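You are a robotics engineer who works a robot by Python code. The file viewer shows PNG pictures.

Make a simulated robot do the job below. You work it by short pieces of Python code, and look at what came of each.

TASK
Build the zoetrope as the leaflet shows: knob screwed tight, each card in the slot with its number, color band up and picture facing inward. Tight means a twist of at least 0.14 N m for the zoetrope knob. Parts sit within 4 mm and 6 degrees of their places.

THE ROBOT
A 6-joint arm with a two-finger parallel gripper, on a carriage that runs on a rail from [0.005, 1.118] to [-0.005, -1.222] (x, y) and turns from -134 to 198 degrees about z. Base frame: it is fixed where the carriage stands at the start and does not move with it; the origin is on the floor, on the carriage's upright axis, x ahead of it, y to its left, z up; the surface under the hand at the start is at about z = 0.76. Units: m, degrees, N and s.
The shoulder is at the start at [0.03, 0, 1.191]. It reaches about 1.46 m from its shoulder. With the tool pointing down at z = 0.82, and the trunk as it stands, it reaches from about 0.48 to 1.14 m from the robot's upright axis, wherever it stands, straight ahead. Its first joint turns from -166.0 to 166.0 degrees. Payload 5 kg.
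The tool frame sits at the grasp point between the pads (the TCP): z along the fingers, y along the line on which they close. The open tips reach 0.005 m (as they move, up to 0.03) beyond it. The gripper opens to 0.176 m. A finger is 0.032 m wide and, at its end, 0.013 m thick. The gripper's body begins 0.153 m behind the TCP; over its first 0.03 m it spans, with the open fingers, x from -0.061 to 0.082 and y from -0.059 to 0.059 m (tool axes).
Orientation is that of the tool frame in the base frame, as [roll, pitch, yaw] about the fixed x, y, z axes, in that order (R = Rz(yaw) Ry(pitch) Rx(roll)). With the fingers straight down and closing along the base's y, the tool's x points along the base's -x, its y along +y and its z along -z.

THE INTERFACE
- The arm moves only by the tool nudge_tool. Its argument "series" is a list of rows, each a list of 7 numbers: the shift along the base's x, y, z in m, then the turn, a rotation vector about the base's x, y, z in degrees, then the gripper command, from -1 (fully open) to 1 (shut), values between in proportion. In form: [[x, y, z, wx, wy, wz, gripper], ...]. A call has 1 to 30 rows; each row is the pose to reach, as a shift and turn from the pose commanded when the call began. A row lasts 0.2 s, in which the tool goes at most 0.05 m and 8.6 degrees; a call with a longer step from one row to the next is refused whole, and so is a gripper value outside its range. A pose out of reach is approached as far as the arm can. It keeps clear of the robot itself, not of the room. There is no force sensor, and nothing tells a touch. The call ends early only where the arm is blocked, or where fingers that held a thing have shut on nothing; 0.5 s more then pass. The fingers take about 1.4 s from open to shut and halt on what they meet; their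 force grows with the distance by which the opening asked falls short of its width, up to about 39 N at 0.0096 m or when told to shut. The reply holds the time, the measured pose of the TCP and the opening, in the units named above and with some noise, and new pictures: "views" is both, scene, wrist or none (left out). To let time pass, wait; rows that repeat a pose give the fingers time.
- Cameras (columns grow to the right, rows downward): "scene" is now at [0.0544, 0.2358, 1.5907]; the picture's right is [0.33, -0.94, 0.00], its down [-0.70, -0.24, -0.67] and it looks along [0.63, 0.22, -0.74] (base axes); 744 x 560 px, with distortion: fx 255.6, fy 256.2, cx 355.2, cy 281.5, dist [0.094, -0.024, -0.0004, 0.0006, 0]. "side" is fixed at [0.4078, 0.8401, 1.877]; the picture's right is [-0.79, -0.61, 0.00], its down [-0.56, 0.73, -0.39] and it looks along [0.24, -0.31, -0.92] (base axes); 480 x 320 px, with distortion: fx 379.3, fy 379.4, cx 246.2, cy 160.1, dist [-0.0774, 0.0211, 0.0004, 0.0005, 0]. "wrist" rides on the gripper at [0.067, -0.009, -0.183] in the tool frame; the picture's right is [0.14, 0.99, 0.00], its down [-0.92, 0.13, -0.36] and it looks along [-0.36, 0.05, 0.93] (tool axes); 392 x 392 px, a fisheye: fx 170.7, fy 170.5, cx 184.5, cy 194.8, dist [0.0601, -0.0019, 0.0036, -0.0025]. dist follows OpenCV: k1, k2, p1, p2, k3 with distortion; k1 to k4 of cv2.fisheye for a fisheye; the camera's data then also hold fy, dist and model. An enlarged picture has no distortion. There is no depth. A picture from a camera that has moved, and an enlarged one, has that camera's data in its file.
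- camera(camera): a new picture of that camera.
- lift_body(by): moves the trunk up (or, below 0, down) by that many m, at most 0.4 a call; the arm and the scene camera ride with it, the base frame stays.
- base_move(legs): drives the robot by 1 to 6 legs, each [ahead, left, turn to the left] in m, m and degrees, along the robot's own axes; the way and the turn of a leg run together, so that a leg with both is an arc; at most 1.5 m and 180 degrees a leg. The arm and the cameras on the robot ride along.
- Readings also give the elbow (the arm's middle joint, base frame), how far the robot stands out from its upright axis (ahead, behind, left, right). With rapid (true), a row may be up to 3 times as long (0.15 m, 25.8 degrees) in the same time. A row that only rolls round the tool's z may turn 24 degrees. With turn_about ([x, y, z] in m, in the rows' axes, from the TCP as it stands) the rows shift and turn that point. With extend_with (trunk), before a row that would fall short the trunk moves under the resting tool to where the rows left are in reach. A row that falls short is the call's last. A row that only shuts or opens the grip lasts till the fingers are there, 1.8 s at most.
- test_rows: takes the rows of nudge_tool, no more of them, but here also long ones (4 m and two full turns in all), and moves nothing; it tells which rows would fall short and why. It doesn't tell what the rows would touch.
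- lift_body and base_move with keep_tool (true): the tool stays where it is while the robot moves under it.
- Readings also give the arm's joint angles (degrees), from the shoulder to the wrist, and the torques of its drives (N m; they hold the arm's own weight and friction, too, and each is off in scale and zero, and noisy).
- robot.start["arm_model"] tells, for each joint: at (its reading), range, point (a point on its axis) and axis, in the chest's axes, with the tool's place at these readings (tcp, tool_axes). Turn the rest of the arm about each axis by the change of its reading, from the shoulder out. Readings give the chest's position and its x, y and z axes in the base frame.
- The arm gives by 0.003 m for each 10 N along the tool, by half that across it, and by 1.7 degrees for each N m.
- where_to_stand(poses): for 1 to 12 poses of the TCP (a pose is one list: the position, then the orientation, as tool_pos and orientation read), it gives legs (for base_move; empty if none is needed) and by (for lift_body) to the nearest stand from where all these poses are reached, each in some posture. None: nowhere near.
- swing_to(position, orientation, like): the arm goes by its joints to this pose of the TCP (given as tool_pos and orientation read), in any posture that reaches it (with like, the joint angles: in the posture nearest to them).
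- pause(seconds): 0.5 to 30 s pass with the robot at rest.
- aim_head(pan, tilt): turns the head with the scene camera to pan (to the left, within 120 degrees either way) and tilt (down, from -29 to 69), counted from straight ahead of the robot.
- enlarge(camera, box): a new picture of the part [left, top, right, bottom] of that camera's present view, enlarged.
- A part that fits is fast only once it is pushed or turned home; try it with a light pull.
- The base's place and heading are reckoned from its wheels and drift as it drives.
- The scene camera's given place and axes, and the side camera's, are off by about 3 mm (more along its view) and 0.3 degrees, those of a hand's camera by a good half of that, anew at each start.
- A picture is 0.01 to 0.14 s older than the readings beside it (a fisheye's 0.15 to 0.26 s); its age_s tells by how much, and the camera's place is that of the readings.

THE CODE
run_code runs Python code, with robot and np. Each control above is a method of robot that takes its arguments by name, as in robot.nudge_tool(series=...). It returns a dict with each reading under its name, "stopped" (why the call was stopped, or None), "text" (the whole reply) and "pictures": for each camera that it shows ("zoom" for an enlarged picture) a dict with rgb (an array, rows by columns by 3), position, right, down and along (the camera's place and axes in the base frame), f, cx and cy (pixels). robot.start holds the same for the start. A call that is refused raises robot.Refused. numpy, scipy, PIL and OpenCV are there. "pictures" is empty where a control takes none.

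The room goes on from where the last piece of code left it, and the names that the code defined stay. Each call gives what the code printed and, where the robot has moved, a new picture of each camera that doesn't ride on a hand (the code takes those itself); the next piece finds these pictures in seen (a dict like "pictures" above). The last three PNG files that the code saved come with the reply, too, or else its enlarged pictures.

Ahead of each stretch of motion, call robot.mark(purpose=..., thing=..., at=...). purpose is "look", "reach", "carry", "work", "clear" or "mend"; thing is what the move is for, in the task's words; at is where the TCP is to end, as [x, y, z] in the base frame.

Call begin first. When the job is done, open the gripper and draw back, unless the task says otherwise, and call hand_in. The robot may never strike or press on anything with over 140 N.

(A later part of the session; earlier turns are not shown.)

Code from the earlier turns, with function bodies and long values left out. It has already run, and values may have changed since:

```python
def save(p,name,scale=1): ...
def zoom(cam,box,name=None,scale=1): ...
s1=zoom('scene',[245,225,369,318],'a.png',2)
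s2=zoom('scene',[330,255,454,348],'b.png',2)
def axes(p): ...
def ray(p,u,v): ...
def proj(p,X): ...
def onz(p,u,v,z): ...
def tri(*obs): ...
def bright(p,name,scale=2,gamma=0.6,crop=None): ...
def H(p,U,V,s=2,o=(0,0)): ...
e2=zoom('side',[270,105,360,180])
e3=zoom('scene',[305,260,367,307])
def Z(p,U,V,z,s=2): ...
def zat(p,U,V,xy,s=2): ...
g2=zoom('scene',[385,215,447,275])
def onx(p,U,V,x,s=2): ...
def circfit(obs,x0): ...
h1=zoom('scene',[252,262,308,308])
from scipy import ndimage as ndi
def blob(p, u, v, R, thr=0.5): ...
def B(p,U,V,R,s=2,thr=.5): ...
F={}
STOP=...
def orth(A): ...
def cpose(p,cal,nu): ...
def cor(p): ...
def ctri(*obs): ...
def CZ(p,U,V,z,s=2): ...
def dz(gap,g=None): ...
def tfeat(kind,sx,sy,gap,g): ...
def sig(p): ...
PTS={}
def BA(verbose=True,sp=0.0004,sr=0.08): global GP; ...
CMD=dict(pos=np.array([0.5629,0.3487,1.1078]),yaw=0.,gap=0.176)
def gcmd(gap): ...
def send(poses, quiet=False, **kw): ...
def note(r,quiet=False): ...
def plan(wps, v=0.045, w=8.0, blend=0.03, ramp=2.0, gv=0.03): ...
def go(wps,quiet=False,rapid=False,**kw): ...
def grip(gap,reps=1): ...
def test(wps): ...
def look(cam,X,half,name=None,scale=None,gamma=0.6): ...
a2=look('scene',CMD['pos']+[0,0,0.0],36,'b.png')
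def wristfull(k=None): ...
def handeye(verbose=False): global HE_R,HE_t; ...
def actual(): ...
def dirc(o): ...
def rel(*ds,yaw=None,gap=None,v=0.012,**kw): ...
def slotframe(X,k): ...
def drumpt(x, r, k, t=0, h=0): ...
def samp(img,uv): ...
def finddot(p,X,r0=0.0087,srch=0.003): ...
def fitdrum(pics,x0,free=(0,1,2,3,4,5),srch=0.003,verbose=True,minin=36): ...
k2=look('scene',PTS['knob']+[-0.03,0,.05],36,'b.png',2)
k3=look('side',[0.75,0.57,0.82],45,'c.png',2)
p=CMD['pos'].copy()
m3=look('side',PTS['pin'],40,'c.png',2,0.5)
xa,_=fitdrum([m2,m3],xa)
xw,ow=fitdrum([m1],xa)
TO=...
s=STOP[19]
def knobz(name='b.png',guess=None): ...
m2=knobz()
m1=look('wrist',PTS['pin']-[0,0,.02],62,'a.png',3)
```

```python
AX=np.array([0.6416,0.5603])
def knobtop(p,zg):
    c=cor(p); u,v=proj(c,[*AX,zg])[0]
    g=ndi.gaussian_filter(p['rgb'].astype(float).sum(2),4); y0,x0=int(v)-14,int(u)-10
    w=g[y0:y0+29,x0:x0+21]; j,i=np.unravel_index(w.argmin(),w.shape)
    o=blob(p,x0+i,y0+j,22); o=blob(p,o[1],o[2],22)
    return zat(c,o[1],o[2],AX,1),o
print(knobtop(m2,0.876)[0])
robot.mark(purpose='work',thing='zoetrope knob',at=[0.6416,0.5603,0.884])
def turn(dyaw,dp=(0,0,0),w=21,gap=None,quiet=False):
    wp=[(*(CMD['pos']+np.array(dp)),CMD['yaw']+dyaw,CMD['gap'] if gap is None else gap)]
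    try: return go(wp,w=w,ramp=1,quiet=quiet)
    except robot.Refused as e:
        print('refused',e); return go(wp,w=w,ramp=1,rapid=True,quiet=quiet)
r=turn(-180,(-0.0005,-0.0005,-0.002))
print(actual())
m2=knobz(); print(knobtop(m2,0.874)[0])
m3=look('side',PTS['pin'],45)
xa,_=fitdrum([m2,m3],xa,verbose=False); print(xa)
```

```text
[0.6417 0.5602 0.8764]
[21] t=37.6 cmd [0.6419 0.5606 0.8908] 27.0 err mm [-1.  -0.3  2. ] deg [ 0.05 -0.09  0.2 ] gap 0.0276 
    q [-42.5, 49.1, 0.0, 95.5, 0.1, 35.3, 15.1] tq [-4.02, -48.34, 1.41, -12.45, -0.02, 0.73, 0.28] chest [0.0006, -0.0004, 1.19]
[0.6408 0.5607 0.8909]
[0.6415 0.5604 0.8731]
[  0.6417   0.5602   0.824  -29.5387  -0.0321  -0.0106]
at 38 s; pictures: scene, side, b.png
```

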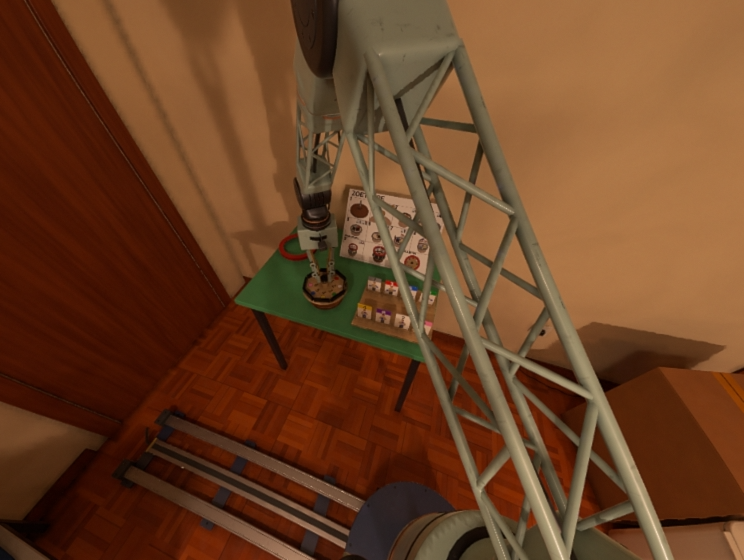

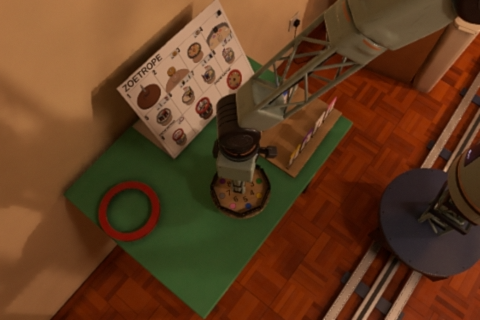

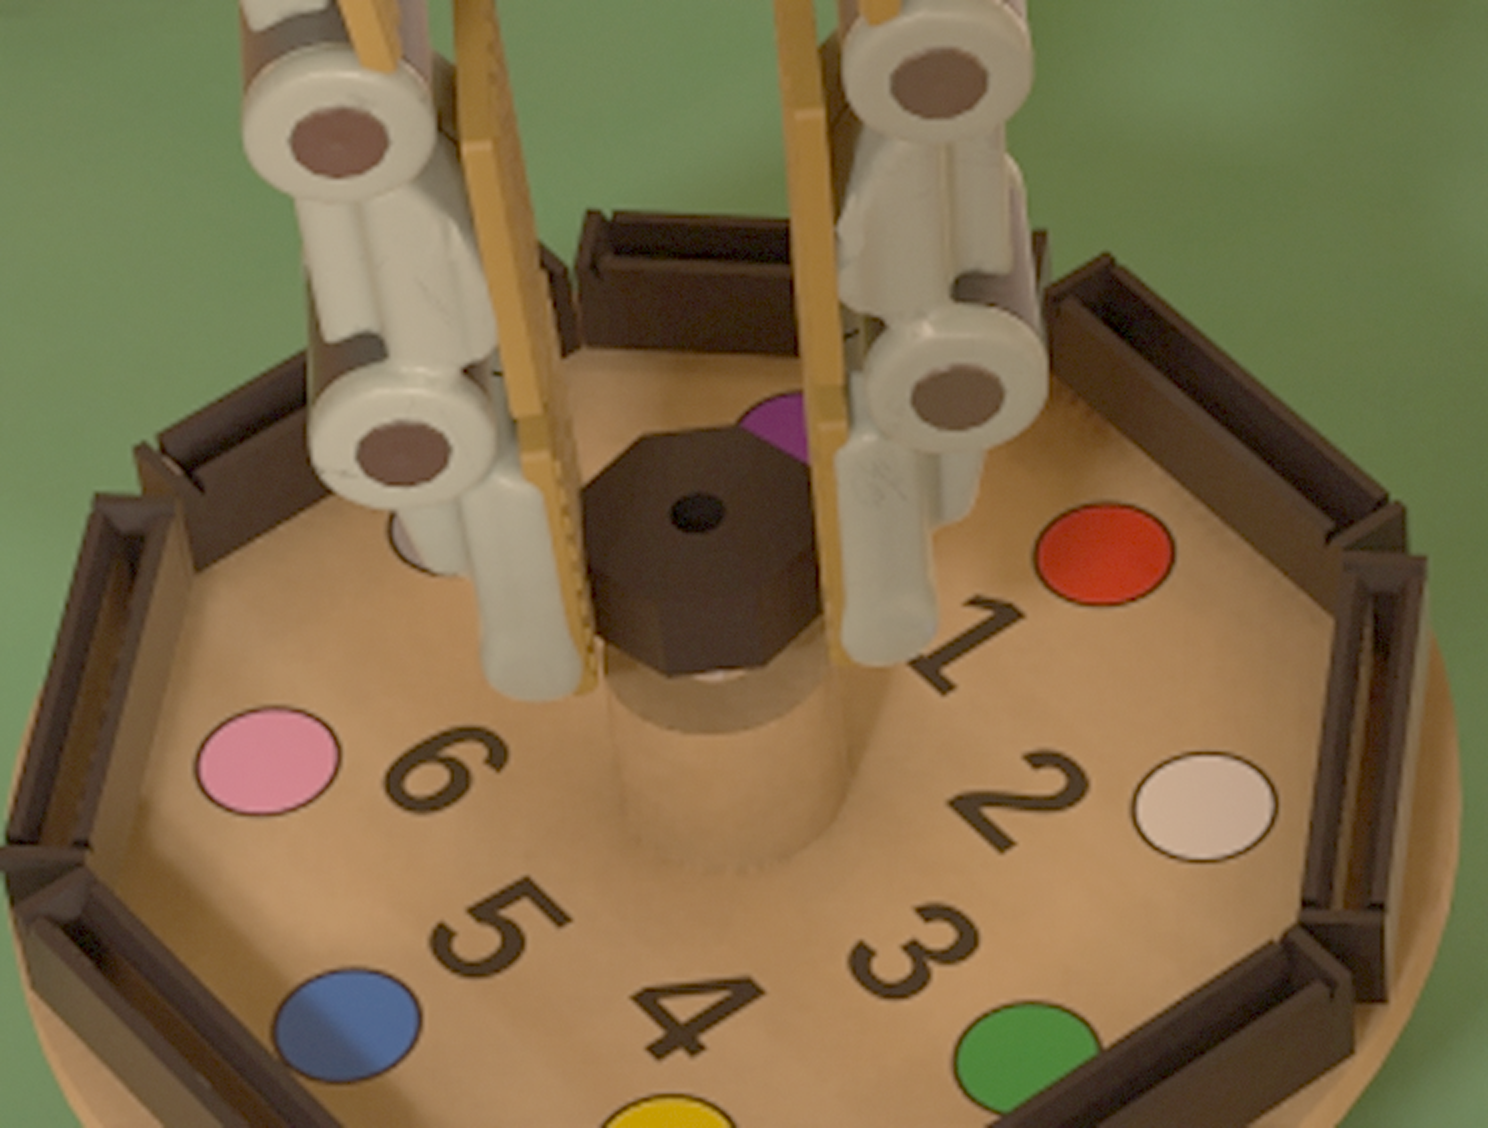

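```python
r=turn(-135,(0.0004,0.0001,-0.0013))
print(actual())
r=grip(0.038)
r=turn(315,(0,0,0),w=23)
print(actual())
m2=knobz(); print(knobtop(m2,0.872)[0])
m3=look('side',PTS['pin'],45)
xa,_=fitdrum([m2,m3],xa,verbose=False); print(xa)
m1=look('wrist',[*AX,0.872],33,'a.png',3)
```

```text
[22] t=39.8 cmd [0.6423 0.5607 0.8895] -108.0 err mm [-0.8  0.1  0.1] deg [ 0.1  -0.03  0.3 ] gap 0.0276 
    q [-42.5, 49.3, 0.0, 95.4, 0.0, 35.3, 150.1] tq [-2.03, -49.3, 1.85, -14.28, -0.06, 0.02, 0.32] chest [0.0006, -0.0004, 1.19]
[0.6416 0.5614 0.8899]
[23] t=40.6 cmd [0.6423 0.5607 0.8895] -108.0 err mm [-0.8  0.1  0.1] deg [-0.1   0.03 -0.  ] gap 0.0381 
    q [-42.5, 49.3, 0.0, 95.4, 0.0, 35.3, 150.5] tq [-3.27, -49.08, 1.9, -14.2, -0.07, 0.07, 0.41] chest [0.0006, -0.0004, 1.19]
[24] t=44.8 cmd [0.6423 0.5607 0.8895] 207.0 err mm [-0.9  0.8  0.4] deg [0.18 0.31 0.1 ] gap 0.0381 
    q [-42.4, 49.3, 0.0, 95.4, 0.4, 35.3, -165.2] tq [-1.58, -49.34, 1.9, -14.23, -0.09, 0.03, 0.29] chest [0.0005, -0.0003, 1.19]
[0.642  0.561  0.8891]
[0.6415 0.5605 0.8715]
[  0.6417   0.5603   0.8243 -29.5379  -0.0253   0.0103]
at 45 s; pictures: scene, side, b.png, a.png
```

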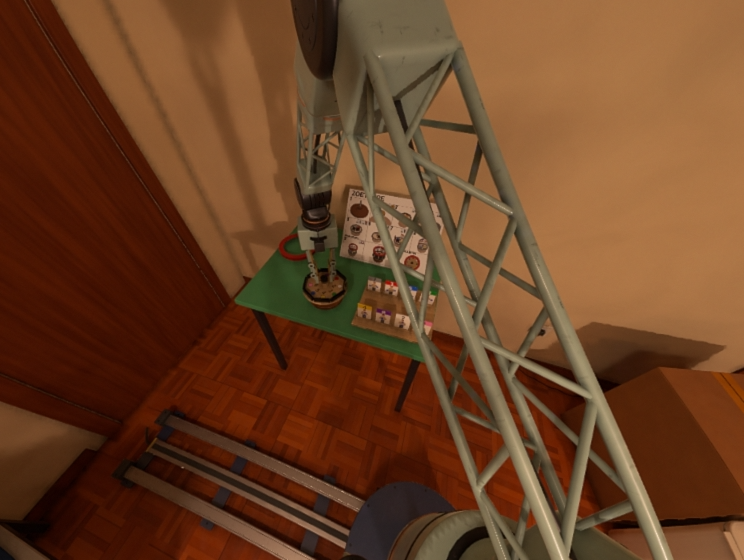

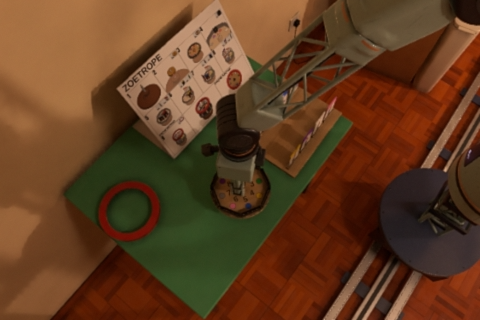

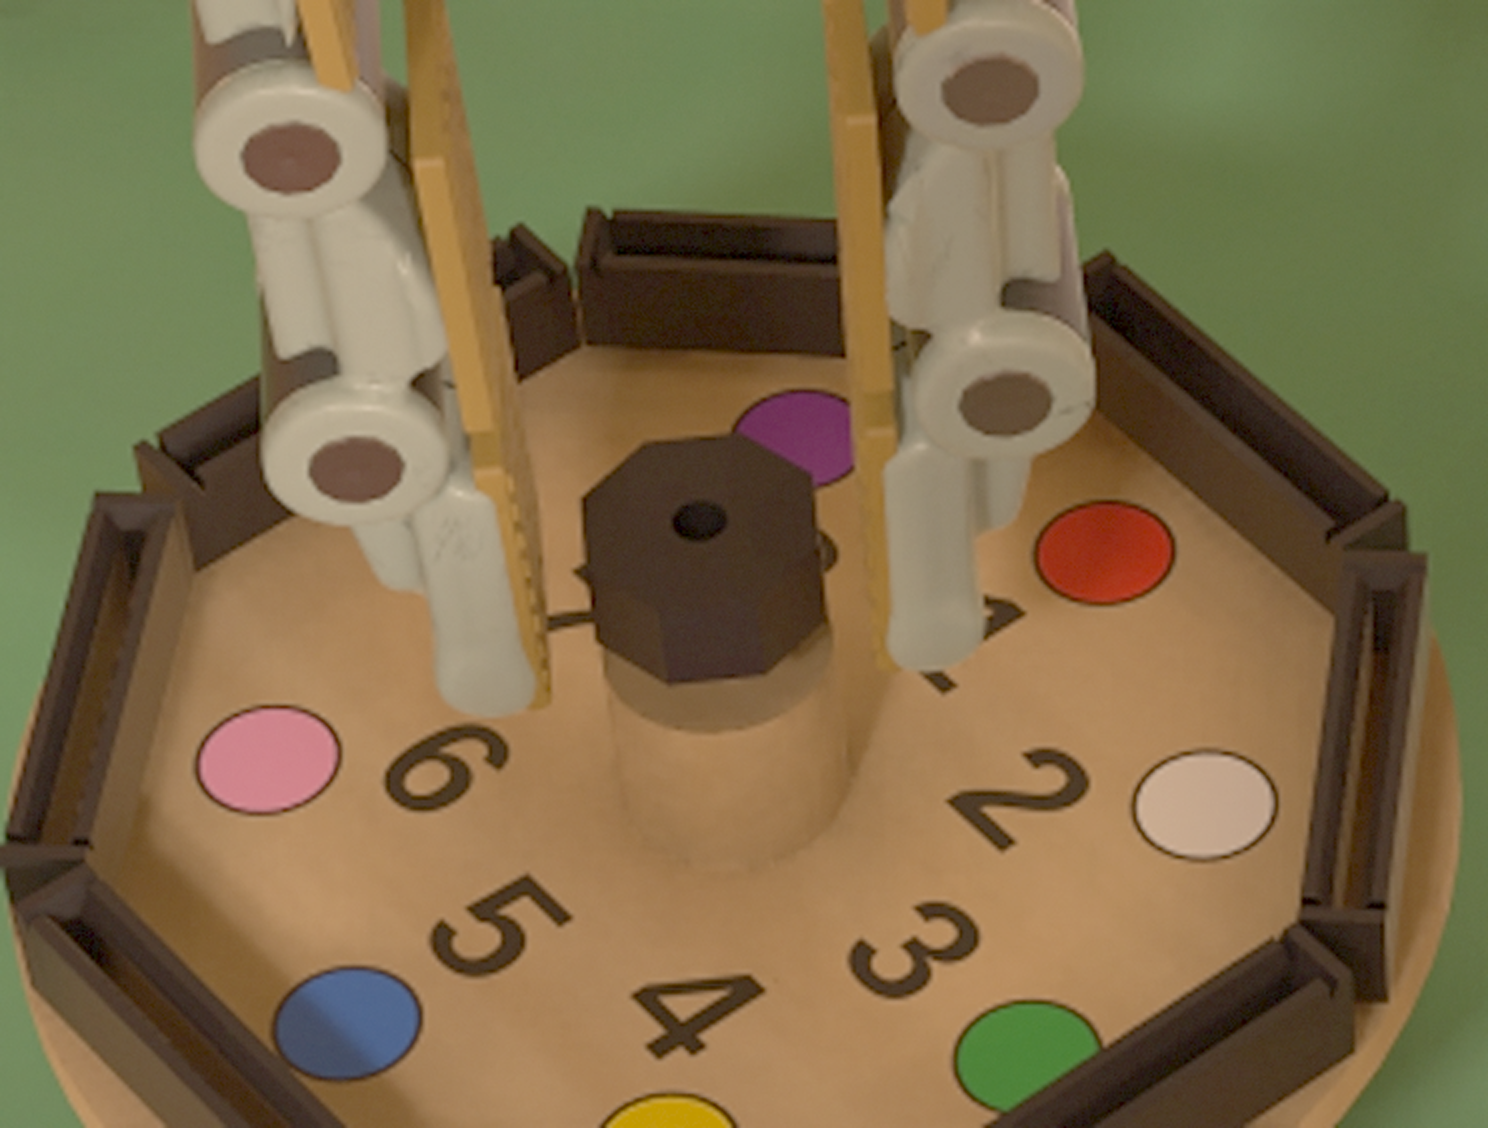

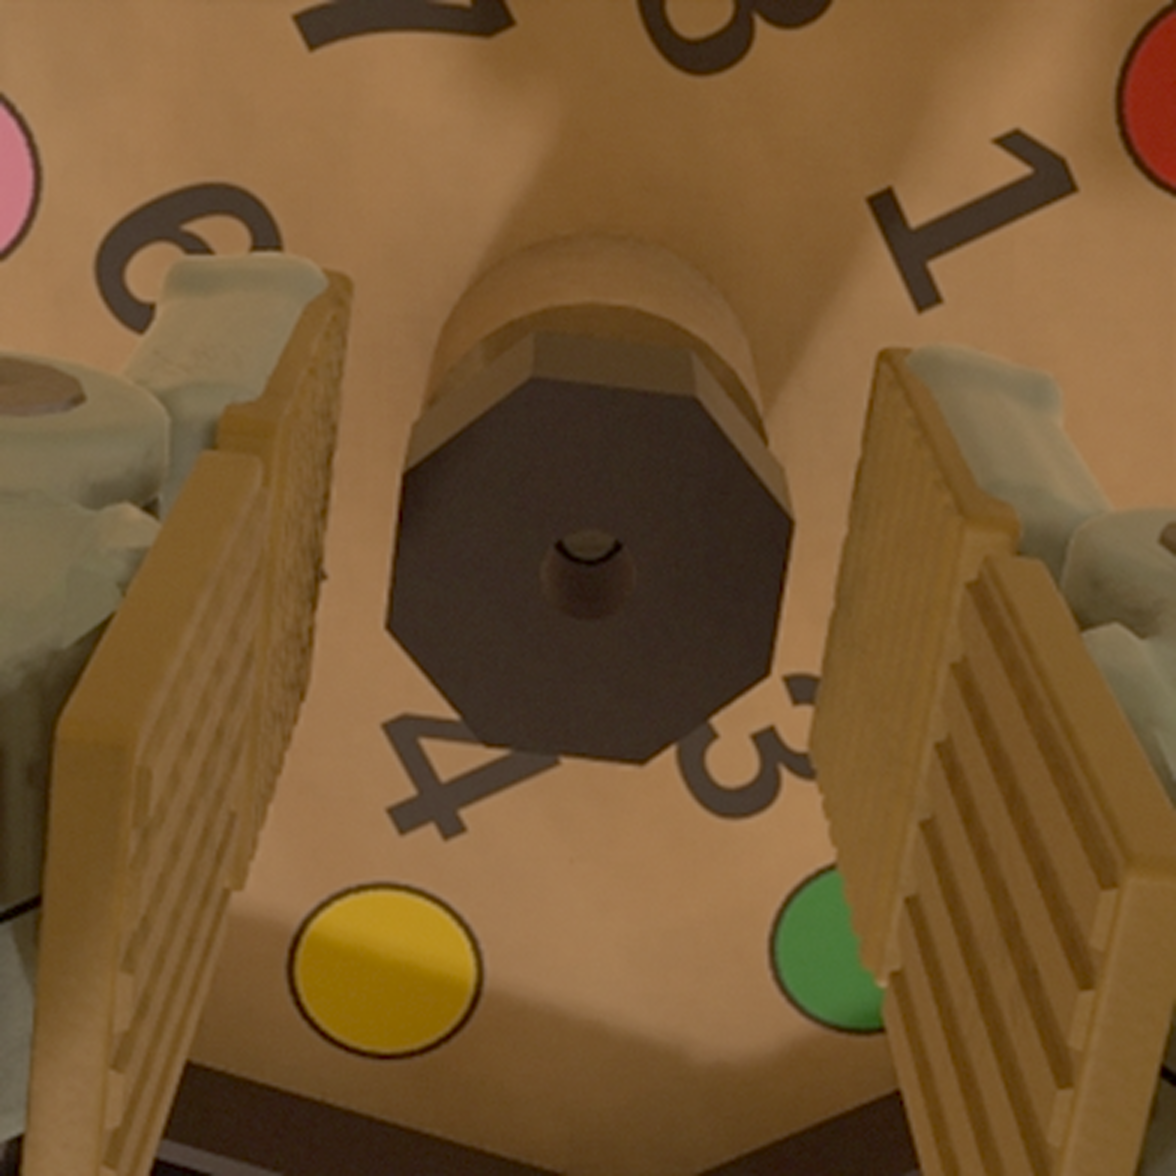

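```python
def kh(zg,name='b.png'):
    p=knobz(name); x,_=fitdrum([p],[0.6417,0.5603,0.8242,xa[3],0,0],free=(2,3),verbose=False)
    z=knobtop(p,zg)[0][2]; print('knob over floor',round((z-x[2])*1000,2),'drum yaw',round(x[3],2)); return z-x[2]
kh(0.8715)
r=grip(0.022)
r=turn(-180,(0,0,-0.0024))
kh(0.869)
```

```text
knob over floor 47.34 drum yaw -29.51
[25] t=45.6 cmd [0.6423 0.5607 0.8895] 207.0 err mm [-0.7  0.5  0.4] deg [0.18 0.31 0.1 ] gap 0.0278 
    q [-42.4, 49.3, 0.0, 95.4, 0.3, 35.4, -165.0] tq [-3.13, -49.45, 1.38, -14.14, 0.05, -0.02, 0.31] chest [0.0006, -0.0004, 1.19]
[26] t=48.3 cmd [0.6423 0.5607 0.8871] 27.0 err mm [-1.3  0.3  2.3] deg [-0.09 -0.05 -0.1 ] gap 0.0278 
    q [-42.5, 49.3, 0.0, 95.4, -0.2, 35.4, 15.8] tq [-2.45, -46.43, 1.71, -12.99, -0.05, -0.1, 0.18] chest [0.0004, -0.0006, 1.19]
knob over floor 46.84 drum yaw -29.51
at 48 s; pictures: scene, side, b.png
```

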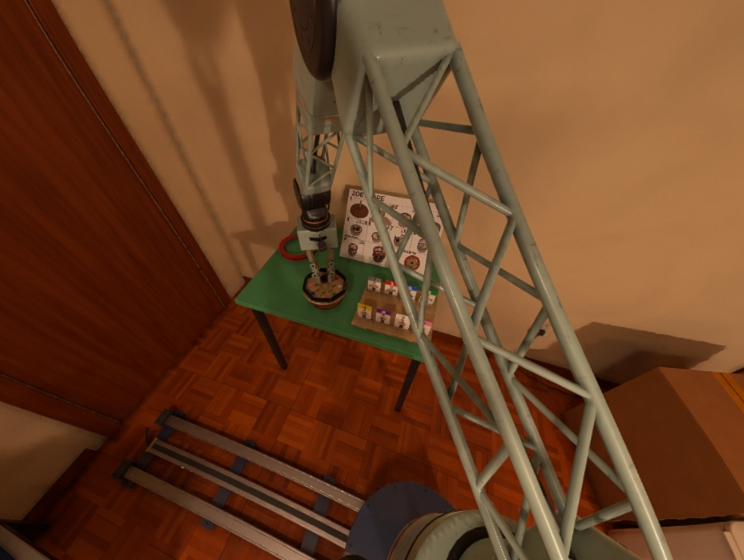

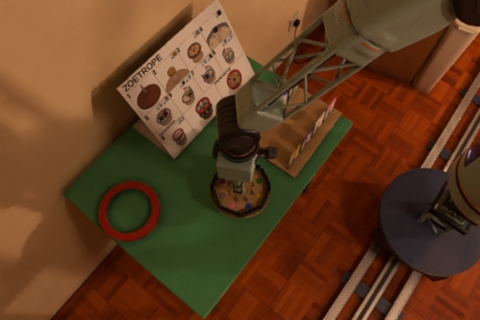

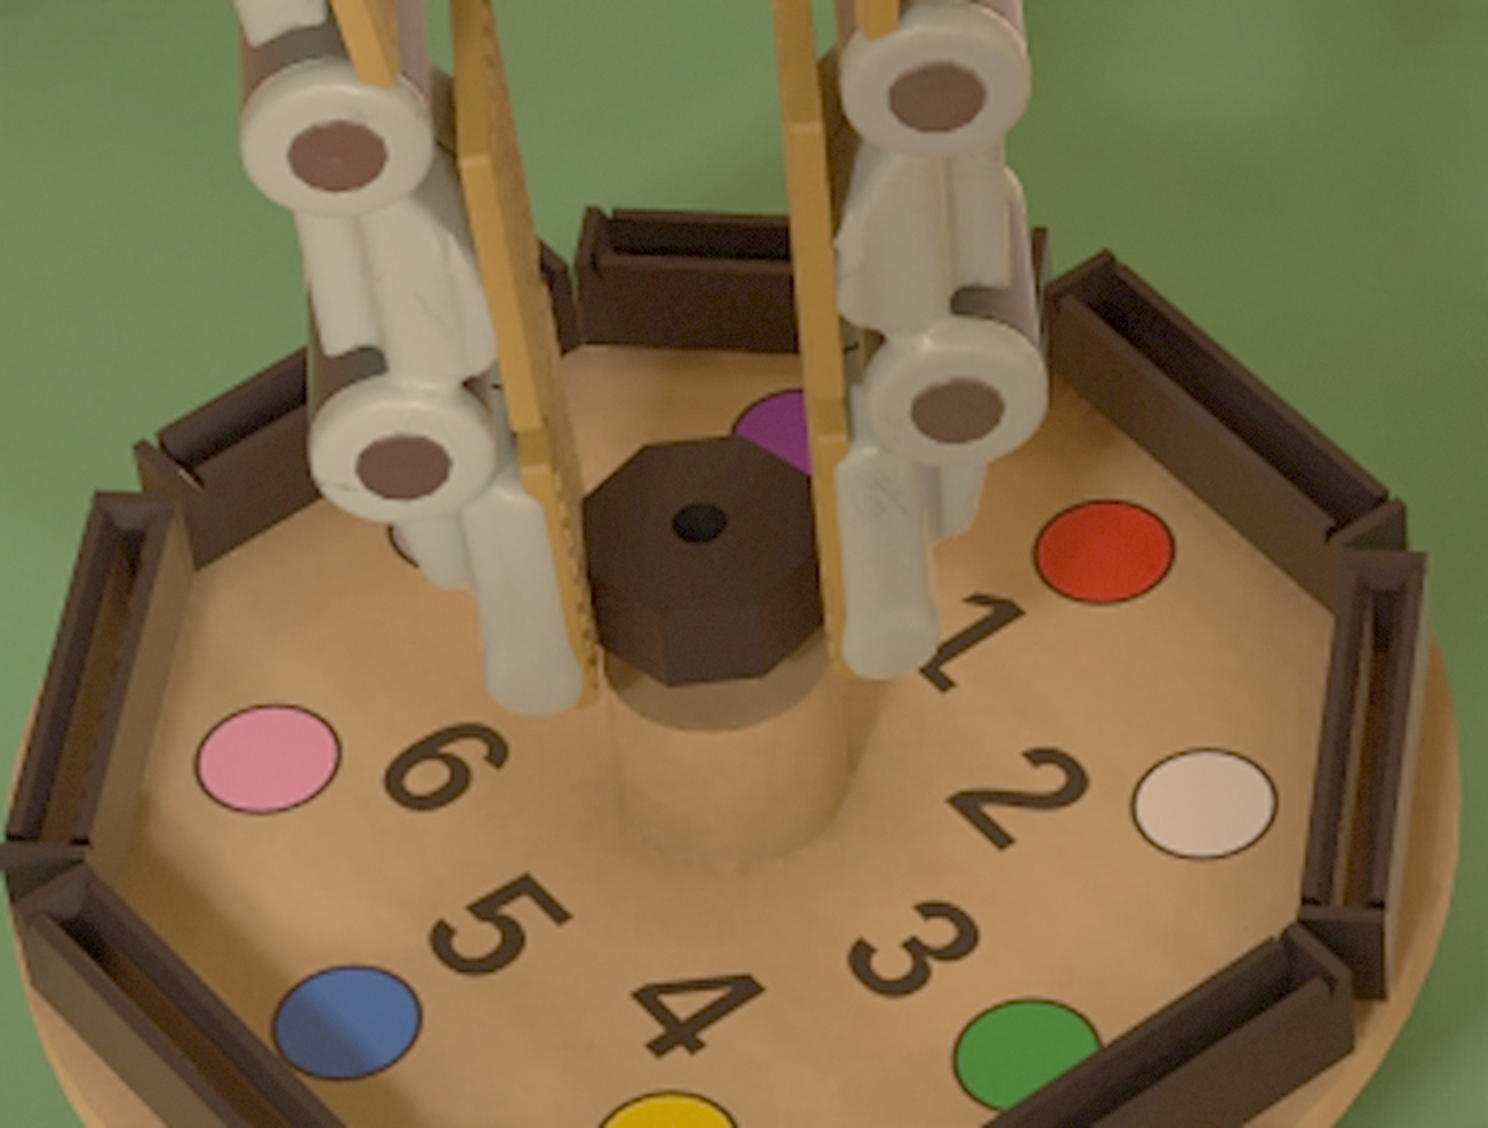

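```python
print('rack corner bottom',ctri(H(s2,263,850),H(e2,301,626)),'top',ctri(H(s2,260,828),H(e2,301,611)))
print('rack corner2 bottom',ctri(H(s2,1199,1107),H(e2,702,87)))
print('leaflet',ctri(H(k2,915,257),H(k3,86,210)))
zf=PTS['red'][2]
print('drum rim',zat(cor(h1),645,1029,CZ(h1,637,995,zf)),zf)
print('washer',zat(cor(a2),718,872,CZ(a2,716,846,PTS['washer'][2])),PTS['washer'],PTS['knob'])
print('ring',zat(cor(s1),606,433,CZ(s1,600,403,0.776)))
bright(e3,'a.png',5,0.4,crop=(280,110,420,240))
bright(g2,'c.png',5,0.7,crop=(430,0,640,180))
```

```text
rack corner bottom (array([0.5431, 0.4141, 0.7593]), [0.21, 0.21]) top (array([0.5442, 0.4145, 0.7712]), [0.82, 0.82])
rack corner2 bottom (array([0.5492, 0.1261, 0.7589]), [1.64, 1.64])
leaflet (array([0.8869, 0.5963, 0.7593]), [0.03, 0.03])
drum rim [0.5391 0.7356 0.7561] 0.7648896506733999
washer [0.7656 0.4688 0.7592] [0.7842 0.4756 0.7674] [0.7584 0.575  0.7761]
ring [0.7873 0.7761 0.7603]
at 48 s; pictures: a.png, c.png
```

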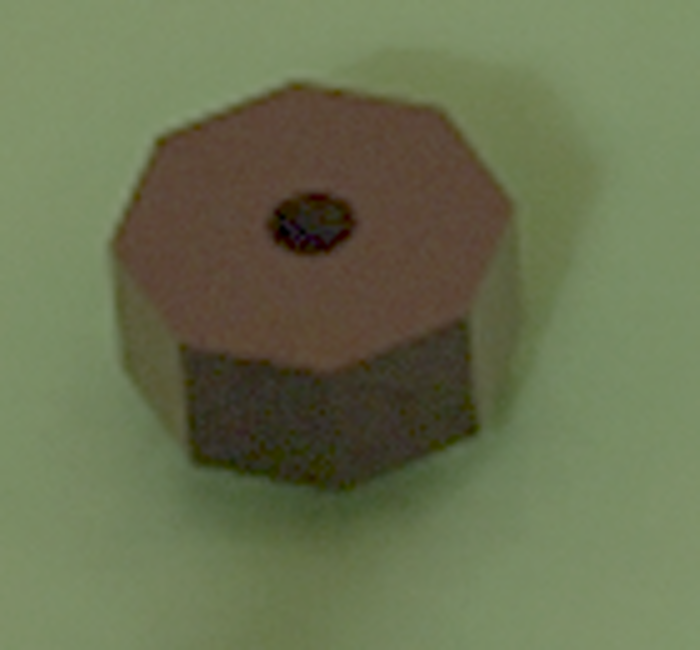

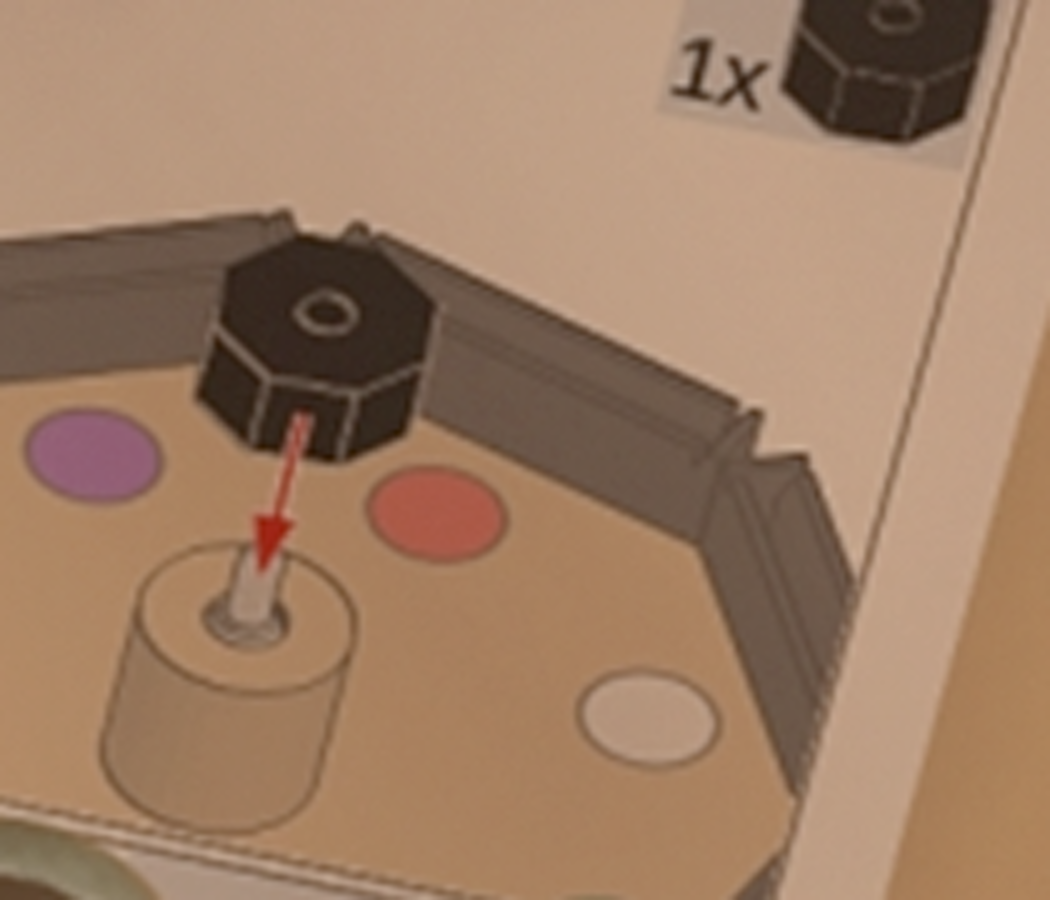

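```python
def tq7(): return STOP[max(STOP)]['r']['joint torques'][6]-0.325
def drumyaw():
    p=look('scene',[*AX,0.825],34); q=look('side',[*AX,0.825],45)
    x,o=fitdrum([p,q],xa,free=(0,1,2,3),verbose=False); return x,len(o)
r=turn(-135,(0,0,0))
x,m=drumyaw(); print(x,m,tq7())
assert m>6 and abs(x[3]+29.5)<1 and tq7()<0.15 and r['finger_gap']<0.0283
r=grip(0.037)
r=turn(315,(0,-0.0003,0.0012),w=23)
kh(0.8707)
```

```text
[27] t=50.4 cmd [0.6423 0.5607 0.8871] -108.0 err mm [-0.1  1.1  1.6] deg [ 0.   0.  -0.1] gap 0.0278 
    q [-42.5, 49.4, 0.0, 95.4, 0.1, 35.3, 150.5] tq [-2.92, -47.68, 1.67, -13.59, -0.13, 0.22, 0.23] chest [0.0005, -0.0005, 1.19]
[  0.6417   0.5602   0.824  -29.5386  -0.0253   0.0103] 12 -0.095
[28] t=51.2 cmd [0.6423 0.5607 0.8871] -108.0 err mm [-0.6 -0.3  1.2] deg [ 0.16  0.16 -0.1 ] gap 0.0371 
    q [-42.5, 49.4, 0.0, 95.4, 0.1, 35.2, 150.6] tq [-2.68, -49.55, 1.82, -14.52, -0.03, 0.12, 0.31] chest [0.0006, -0.0004, 1.19]
[29] t=55.5 cmd [0.6423 0.5604 0.8883] 207.0 err mm [ 0.3 -0.   1.7] deg [-0.09 -0.05  0.3 ] gap 0.0371 
    q [-42.4, 49.3, 0.0, 95.4, 0.1, 35.3, -164.9] tq [-1.59, -49.31, 1.5, -14.61, 0.06, 0.07, 0.23] chest [0.0005, -0.0004, 1.19]
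knob over floor 46.5 drum yaw -29.51
at 56 s; pictures: scene, side, b.png
```

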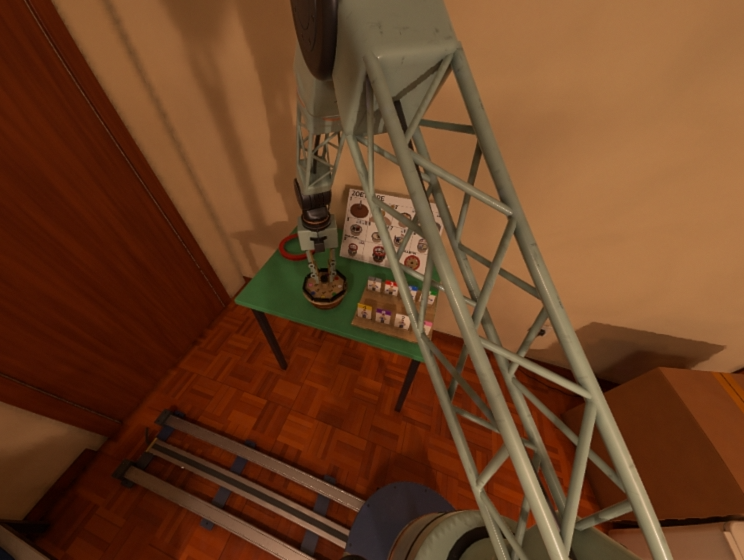

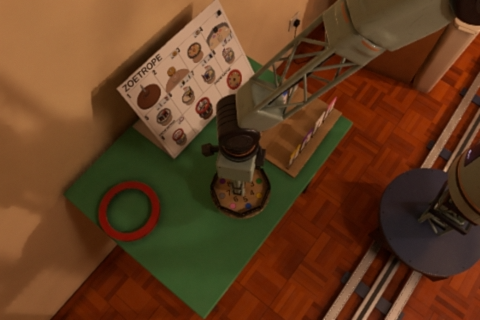

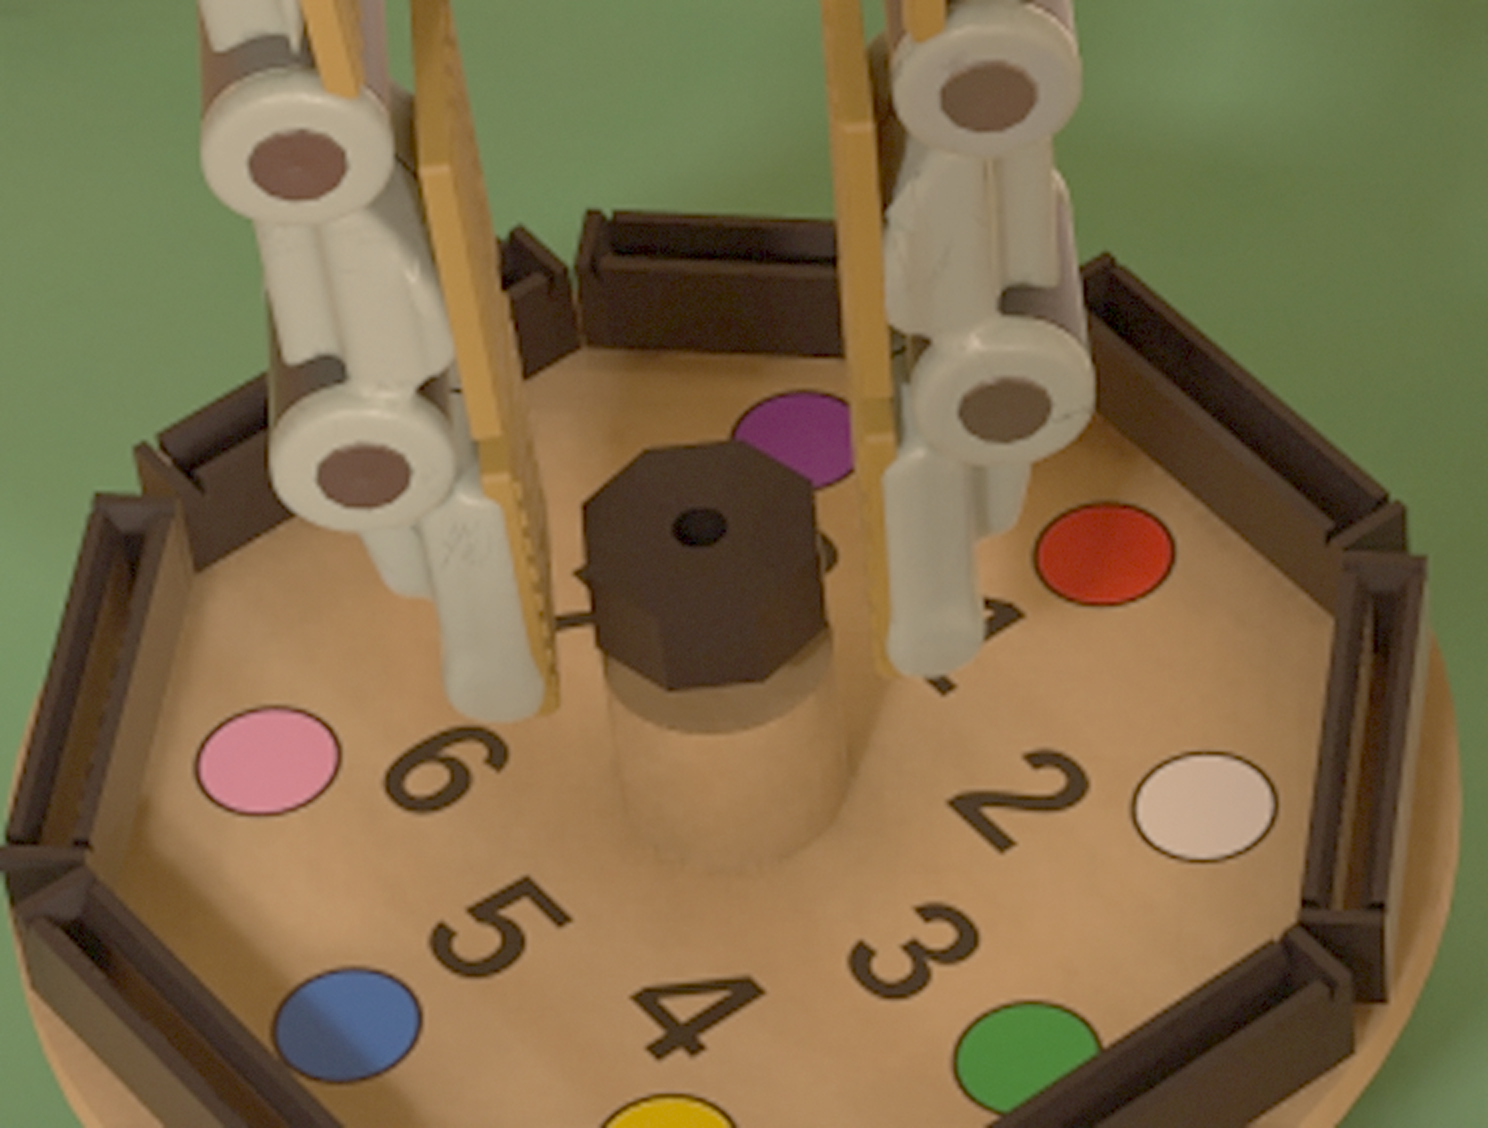

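```python
def knobang():
    # angle of the knob's flats against the pads, from the wrist picture
    p=look('wrist',[*AX,0.869],33); c=cor(p); s=STOP[max(STOP)]; return p
def stroke(parts=(-180,-135),g=0.025,back=True):
    r=grip(g)
    for i,a in enumerate(parts):
        r=turn(a,(0,0,a/360*0.001-(0.0008 if i==0 else 0)))
        x,m=drumyaw(); print('   drum',x[:4],m,'tq7',round(tq7(),2))
        if not(m>6 and abs(x[3]+29.5)<1 and tq7()<0.12 and r['finger_gap']<0.0283) or r['stopped']: print('changed'); return False
        if abs(CMD['yaw']-27)<1: kh(CMD['pos'][2]-0.017)
    if back:
        r=grip(0.037); r=turn(207-CMD['yaw'],(0,0,0.0008),w=23); kh(CMD['pos'][2]-0.0176)
    return True
ok=stroke()
m1=look('wrist',[*AX,0.869],33,'a.png',2)
```

```text
[30] t=56.3 cmd [0.6423 0.5604 0.8883] 207.0 err mm [0.3 0.1 1.7] deg [0. 0. 0.] gap 0.0276 
    q [-42.5, 49.3, 0.0, 95.4, 0.0, 35.3, -164.5] tq [-2.53, -49.28, 2.0, -14.53, -0.1, 0.09, 0.26] chest [0.0006, -0.0004, 1.19]
[31] t=59.0 cmd [0.6423 0.5604 0.887 ] 27.0 err mm [-0.2 -0.1  2.5] deg [-0.  -0.  -0.4] gap 0.0276 
    q [-42.5, 49.3, 0.0, 95.5, 0.1, 35.2, 15.8] tq [-1.95, -47.27, 1.83, -13.33, -0.09, 0.16, 0.24] chest [0.0005, -0.0005, 1.19]
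   drum [  0.6416   0.5603   0.8243 -29.5417] 12 tq7 -0.09
knob over floor 45.99 drum yaw -29.52
[32] t=61.0 cmd [0.6423 0.5604 0.8866] -108.0 err mm [-0.4 -0.   1.3] deg [ 0.16 -0.16 -0.1 ] gap 0.0276 
    q [-42.5, 49.3, 0.0, 95.6, 0.0, 34.9, 150.6] tq [0.39, -46.96, 1.73, -12.2, -0.39, 0.58, 0.23] chest [0.0005, -0.0004, 1.19]
   drum [  0.6416   0.5603   0.8243 -29.5415] 12 tq7 -0.1
[33] t=61.5 cmd [0.6423 0.5604 0.8866] -108.0 err mm [-0.7  0.1 -0.2] deg [ 0.1  -0.03 -0.2 ] gap 0.0365 
    q [-42.5, 49.3, 0.0, 95.8, 0.0, 34.7, 150.7] tq [-3.36, -49.23, 1.55, -14.35, -0.11, 0.13, 0.35] chest [0.0006, -0.0005, 1.1899]
[34] t=65.7 cmd [0.6423 0.5604 0.8874] 207.0 err mm [-0.8  0.6  1.1] deg [-0.18  0.13  0.4 ] gap 0.0365 
    q [-42.5, 49.4, 0.0, 95.3, -0.2, 35.4, -164.8] tq [-3.07, -49.01, 1.96, -14.65, -0.03, 0.15, 0.29] chest [0.0006, -0.0004, 1.19]
knob over floor 45.61 drum yaw -29.52
at 66 s; pictures: scene, side, b.png, a.png
```

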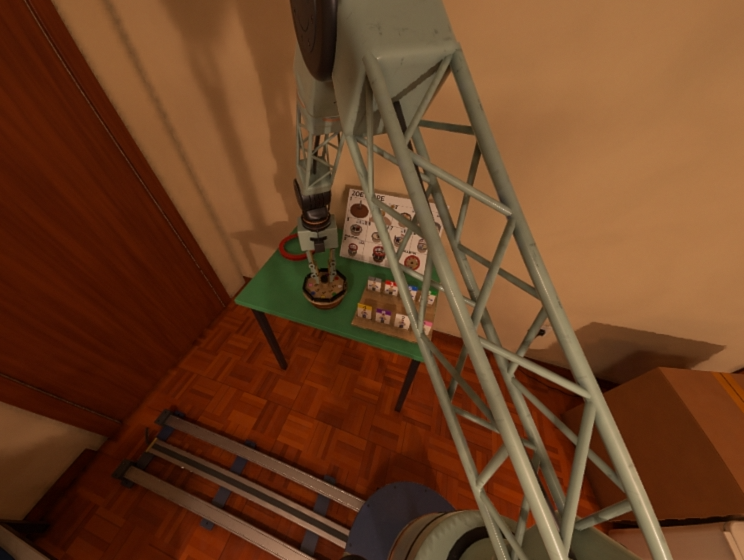

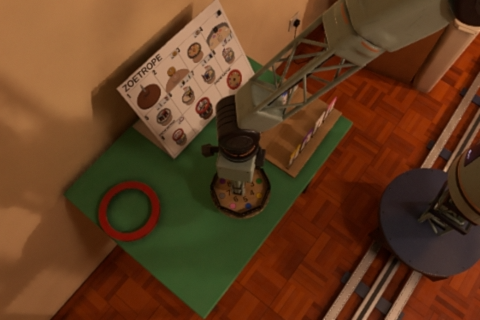

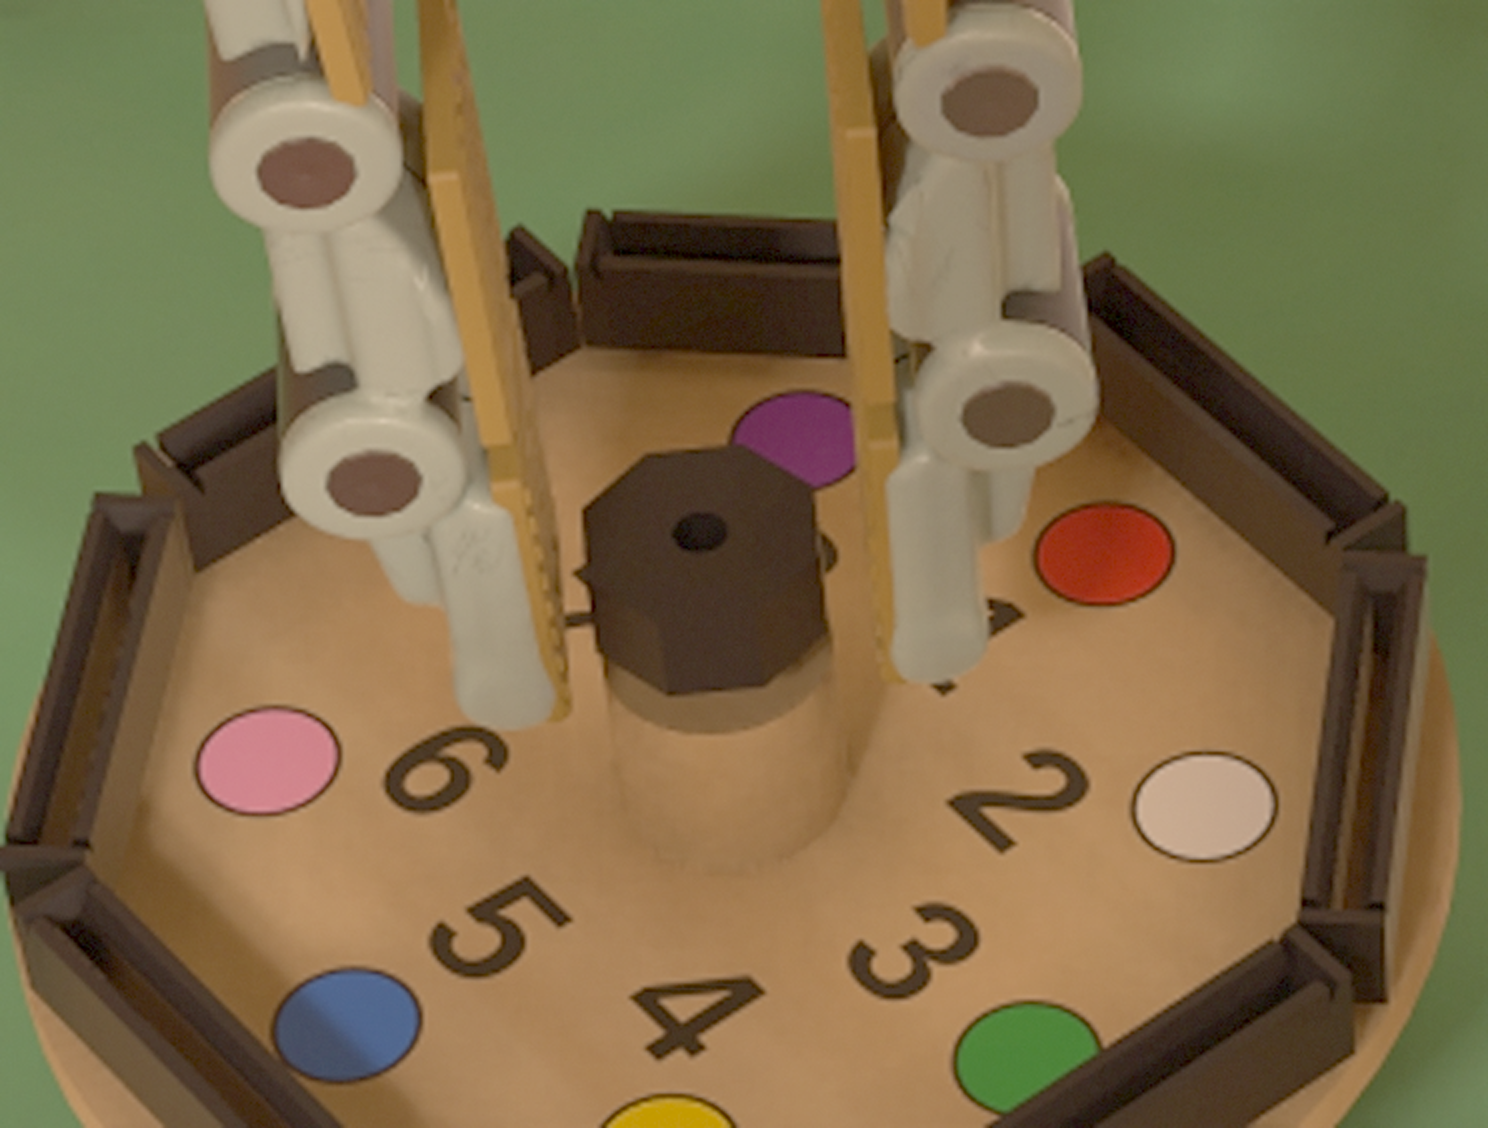

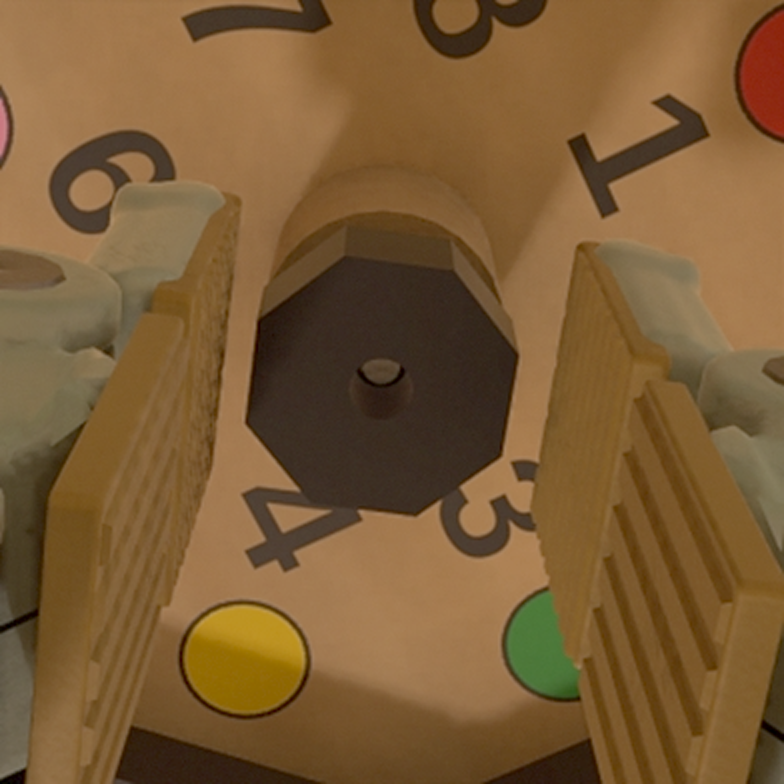

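```python
def stroke(parts=(-180,-135),g=0.025,back=True):
    r=grip(g)
    for i,a in enumerate(parts):
        r=turn(a,(0,0,a/360*0.001-(0.0008 if i==0 else 0)))
        x,m=drumyaw(); print('   drum',x[:4],m,'tq7',round(tq7(),2))
        if not(m>6 and abs(x[3]+29.5)<0.5 and -0.22<tq7()<0.1 and r['finger_gap']<0.0282) or r['stopped']: print('changed'); return False
        if abs(CMD['yaw']-27)<1: kh(CMD['pos'][2]-0.017)
    if back:
        r=grip(0.037); r=turn(207-CMD['yaw'],(0,0,0.0008),w=23); kh(CMD['pos'][2]-0.0176)
    return True
ok=stroke((-90,-90,-135))
m1=look('wrist',[*AX,0.869],33,'a.png',2)
```

```text
[35] t=66.3 cmd [0.6423 0.5604 0.8874] 207.0 err mm [ 0.4 -0.5  0.7] deg [-0. -0.  0.] gap 0.0278 
    q [-42.5, 49.4, 0.0, 95.3, -0.2, 35.4, -164.2] tq [-0.57, -48.97, 1.78, -13.73, -0.19, 0.12, 0.33] chest [0.0006, -0.0003, 1.19]
[36] t=67.9 cmd [0.6423 0.5604 0.8864] 117.0 err mm [ 0.5 -0.4  1.5] deg [-0.  -0.  -0.1] gap 0.0277 
    q [-42.4, 49.4, 0.0, 95.3, 0.2, 35.3, -74.6] tq [-2.37, -49.27, 1.64, -14.67, -0.05, 0.18, 0.3] chest [0.0006, -0.0004, 1.19]
   drum [  0.6417   0.5603   0.8242 -29.5325] 13 tq7 -0.03
[37] t=69.5 cmd [0.6423 0.5604 0.8861] 27.0 err mm [ 0.6 -0.5  1.5] deg [ 0.18 -0.13 -0.1 ] gap 0.0277 
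    q [-42.4, 49.4, 0.0, 95.5, 0.1, 35.0, 15.6] tq [-2.64, -47.6, 2.01, -13.07, 0.0, 0.08, 0.27] chest [0.0005, -0.0005, 1.19]
   drum [  0.6416   0.5603   0.8242 -29.5385] 12 tq7 -0.05
knob over floor 45.09 drum yaw -29.51
[38] t=71.6 cmd [0.6423 0.5604 0.8858] -108.0 err mm [-0.  -0.6  1.7] deg [-0.22 -0.03 -0.3 ] gap 0.0277 
    q [-42.5, 49.5, 0.0, 95.4, -0.3, 35.2, 151.2] tq [-2.4, -47.8, 1.72, -13.2, -0.03, 0.0, 0.24] chest [0.0005, -0.0005, 1.19]
   drum [  0.6417   0.5603   0.8241 -29.539 ] 12 tq7 -0.09
[39] t=72.1 cmd [0.6423 0.5604 0.8858] -108.0 err mm [-0.6 -0.5  0. ] deg [-0.22 -0.03 -0.1 ] gap 0.0376 
    q [-42.5, 49.6, 0.0, 95.4, -0.3, 35.2, 150.8] tq [-3.32, -49.41, 2.03, -14.32, -0.13, 0.02, 0.31] chest [0.0006, -0.0004, 1.19]
[40] t=76.2 cmd [0.6423 0.5604 0.8866] 207.0 err mm [-0.  -0.  -0.8] deg [-0.27  0.09  0.1 ] gap 0.0376 
    q [-42.5, 49.5, 0.0, 95.3, -0.3, 35.3, -164.4] tq [-3.04, -49.68, 1.43, -14.18, -0.06, 0.13, 0.6] chest [0.0006, -0.0004, 1.19]
knob over floor 44.7 drum yaw -29.51
at 76 s; pictures: scene, side, b.png, a.png
```

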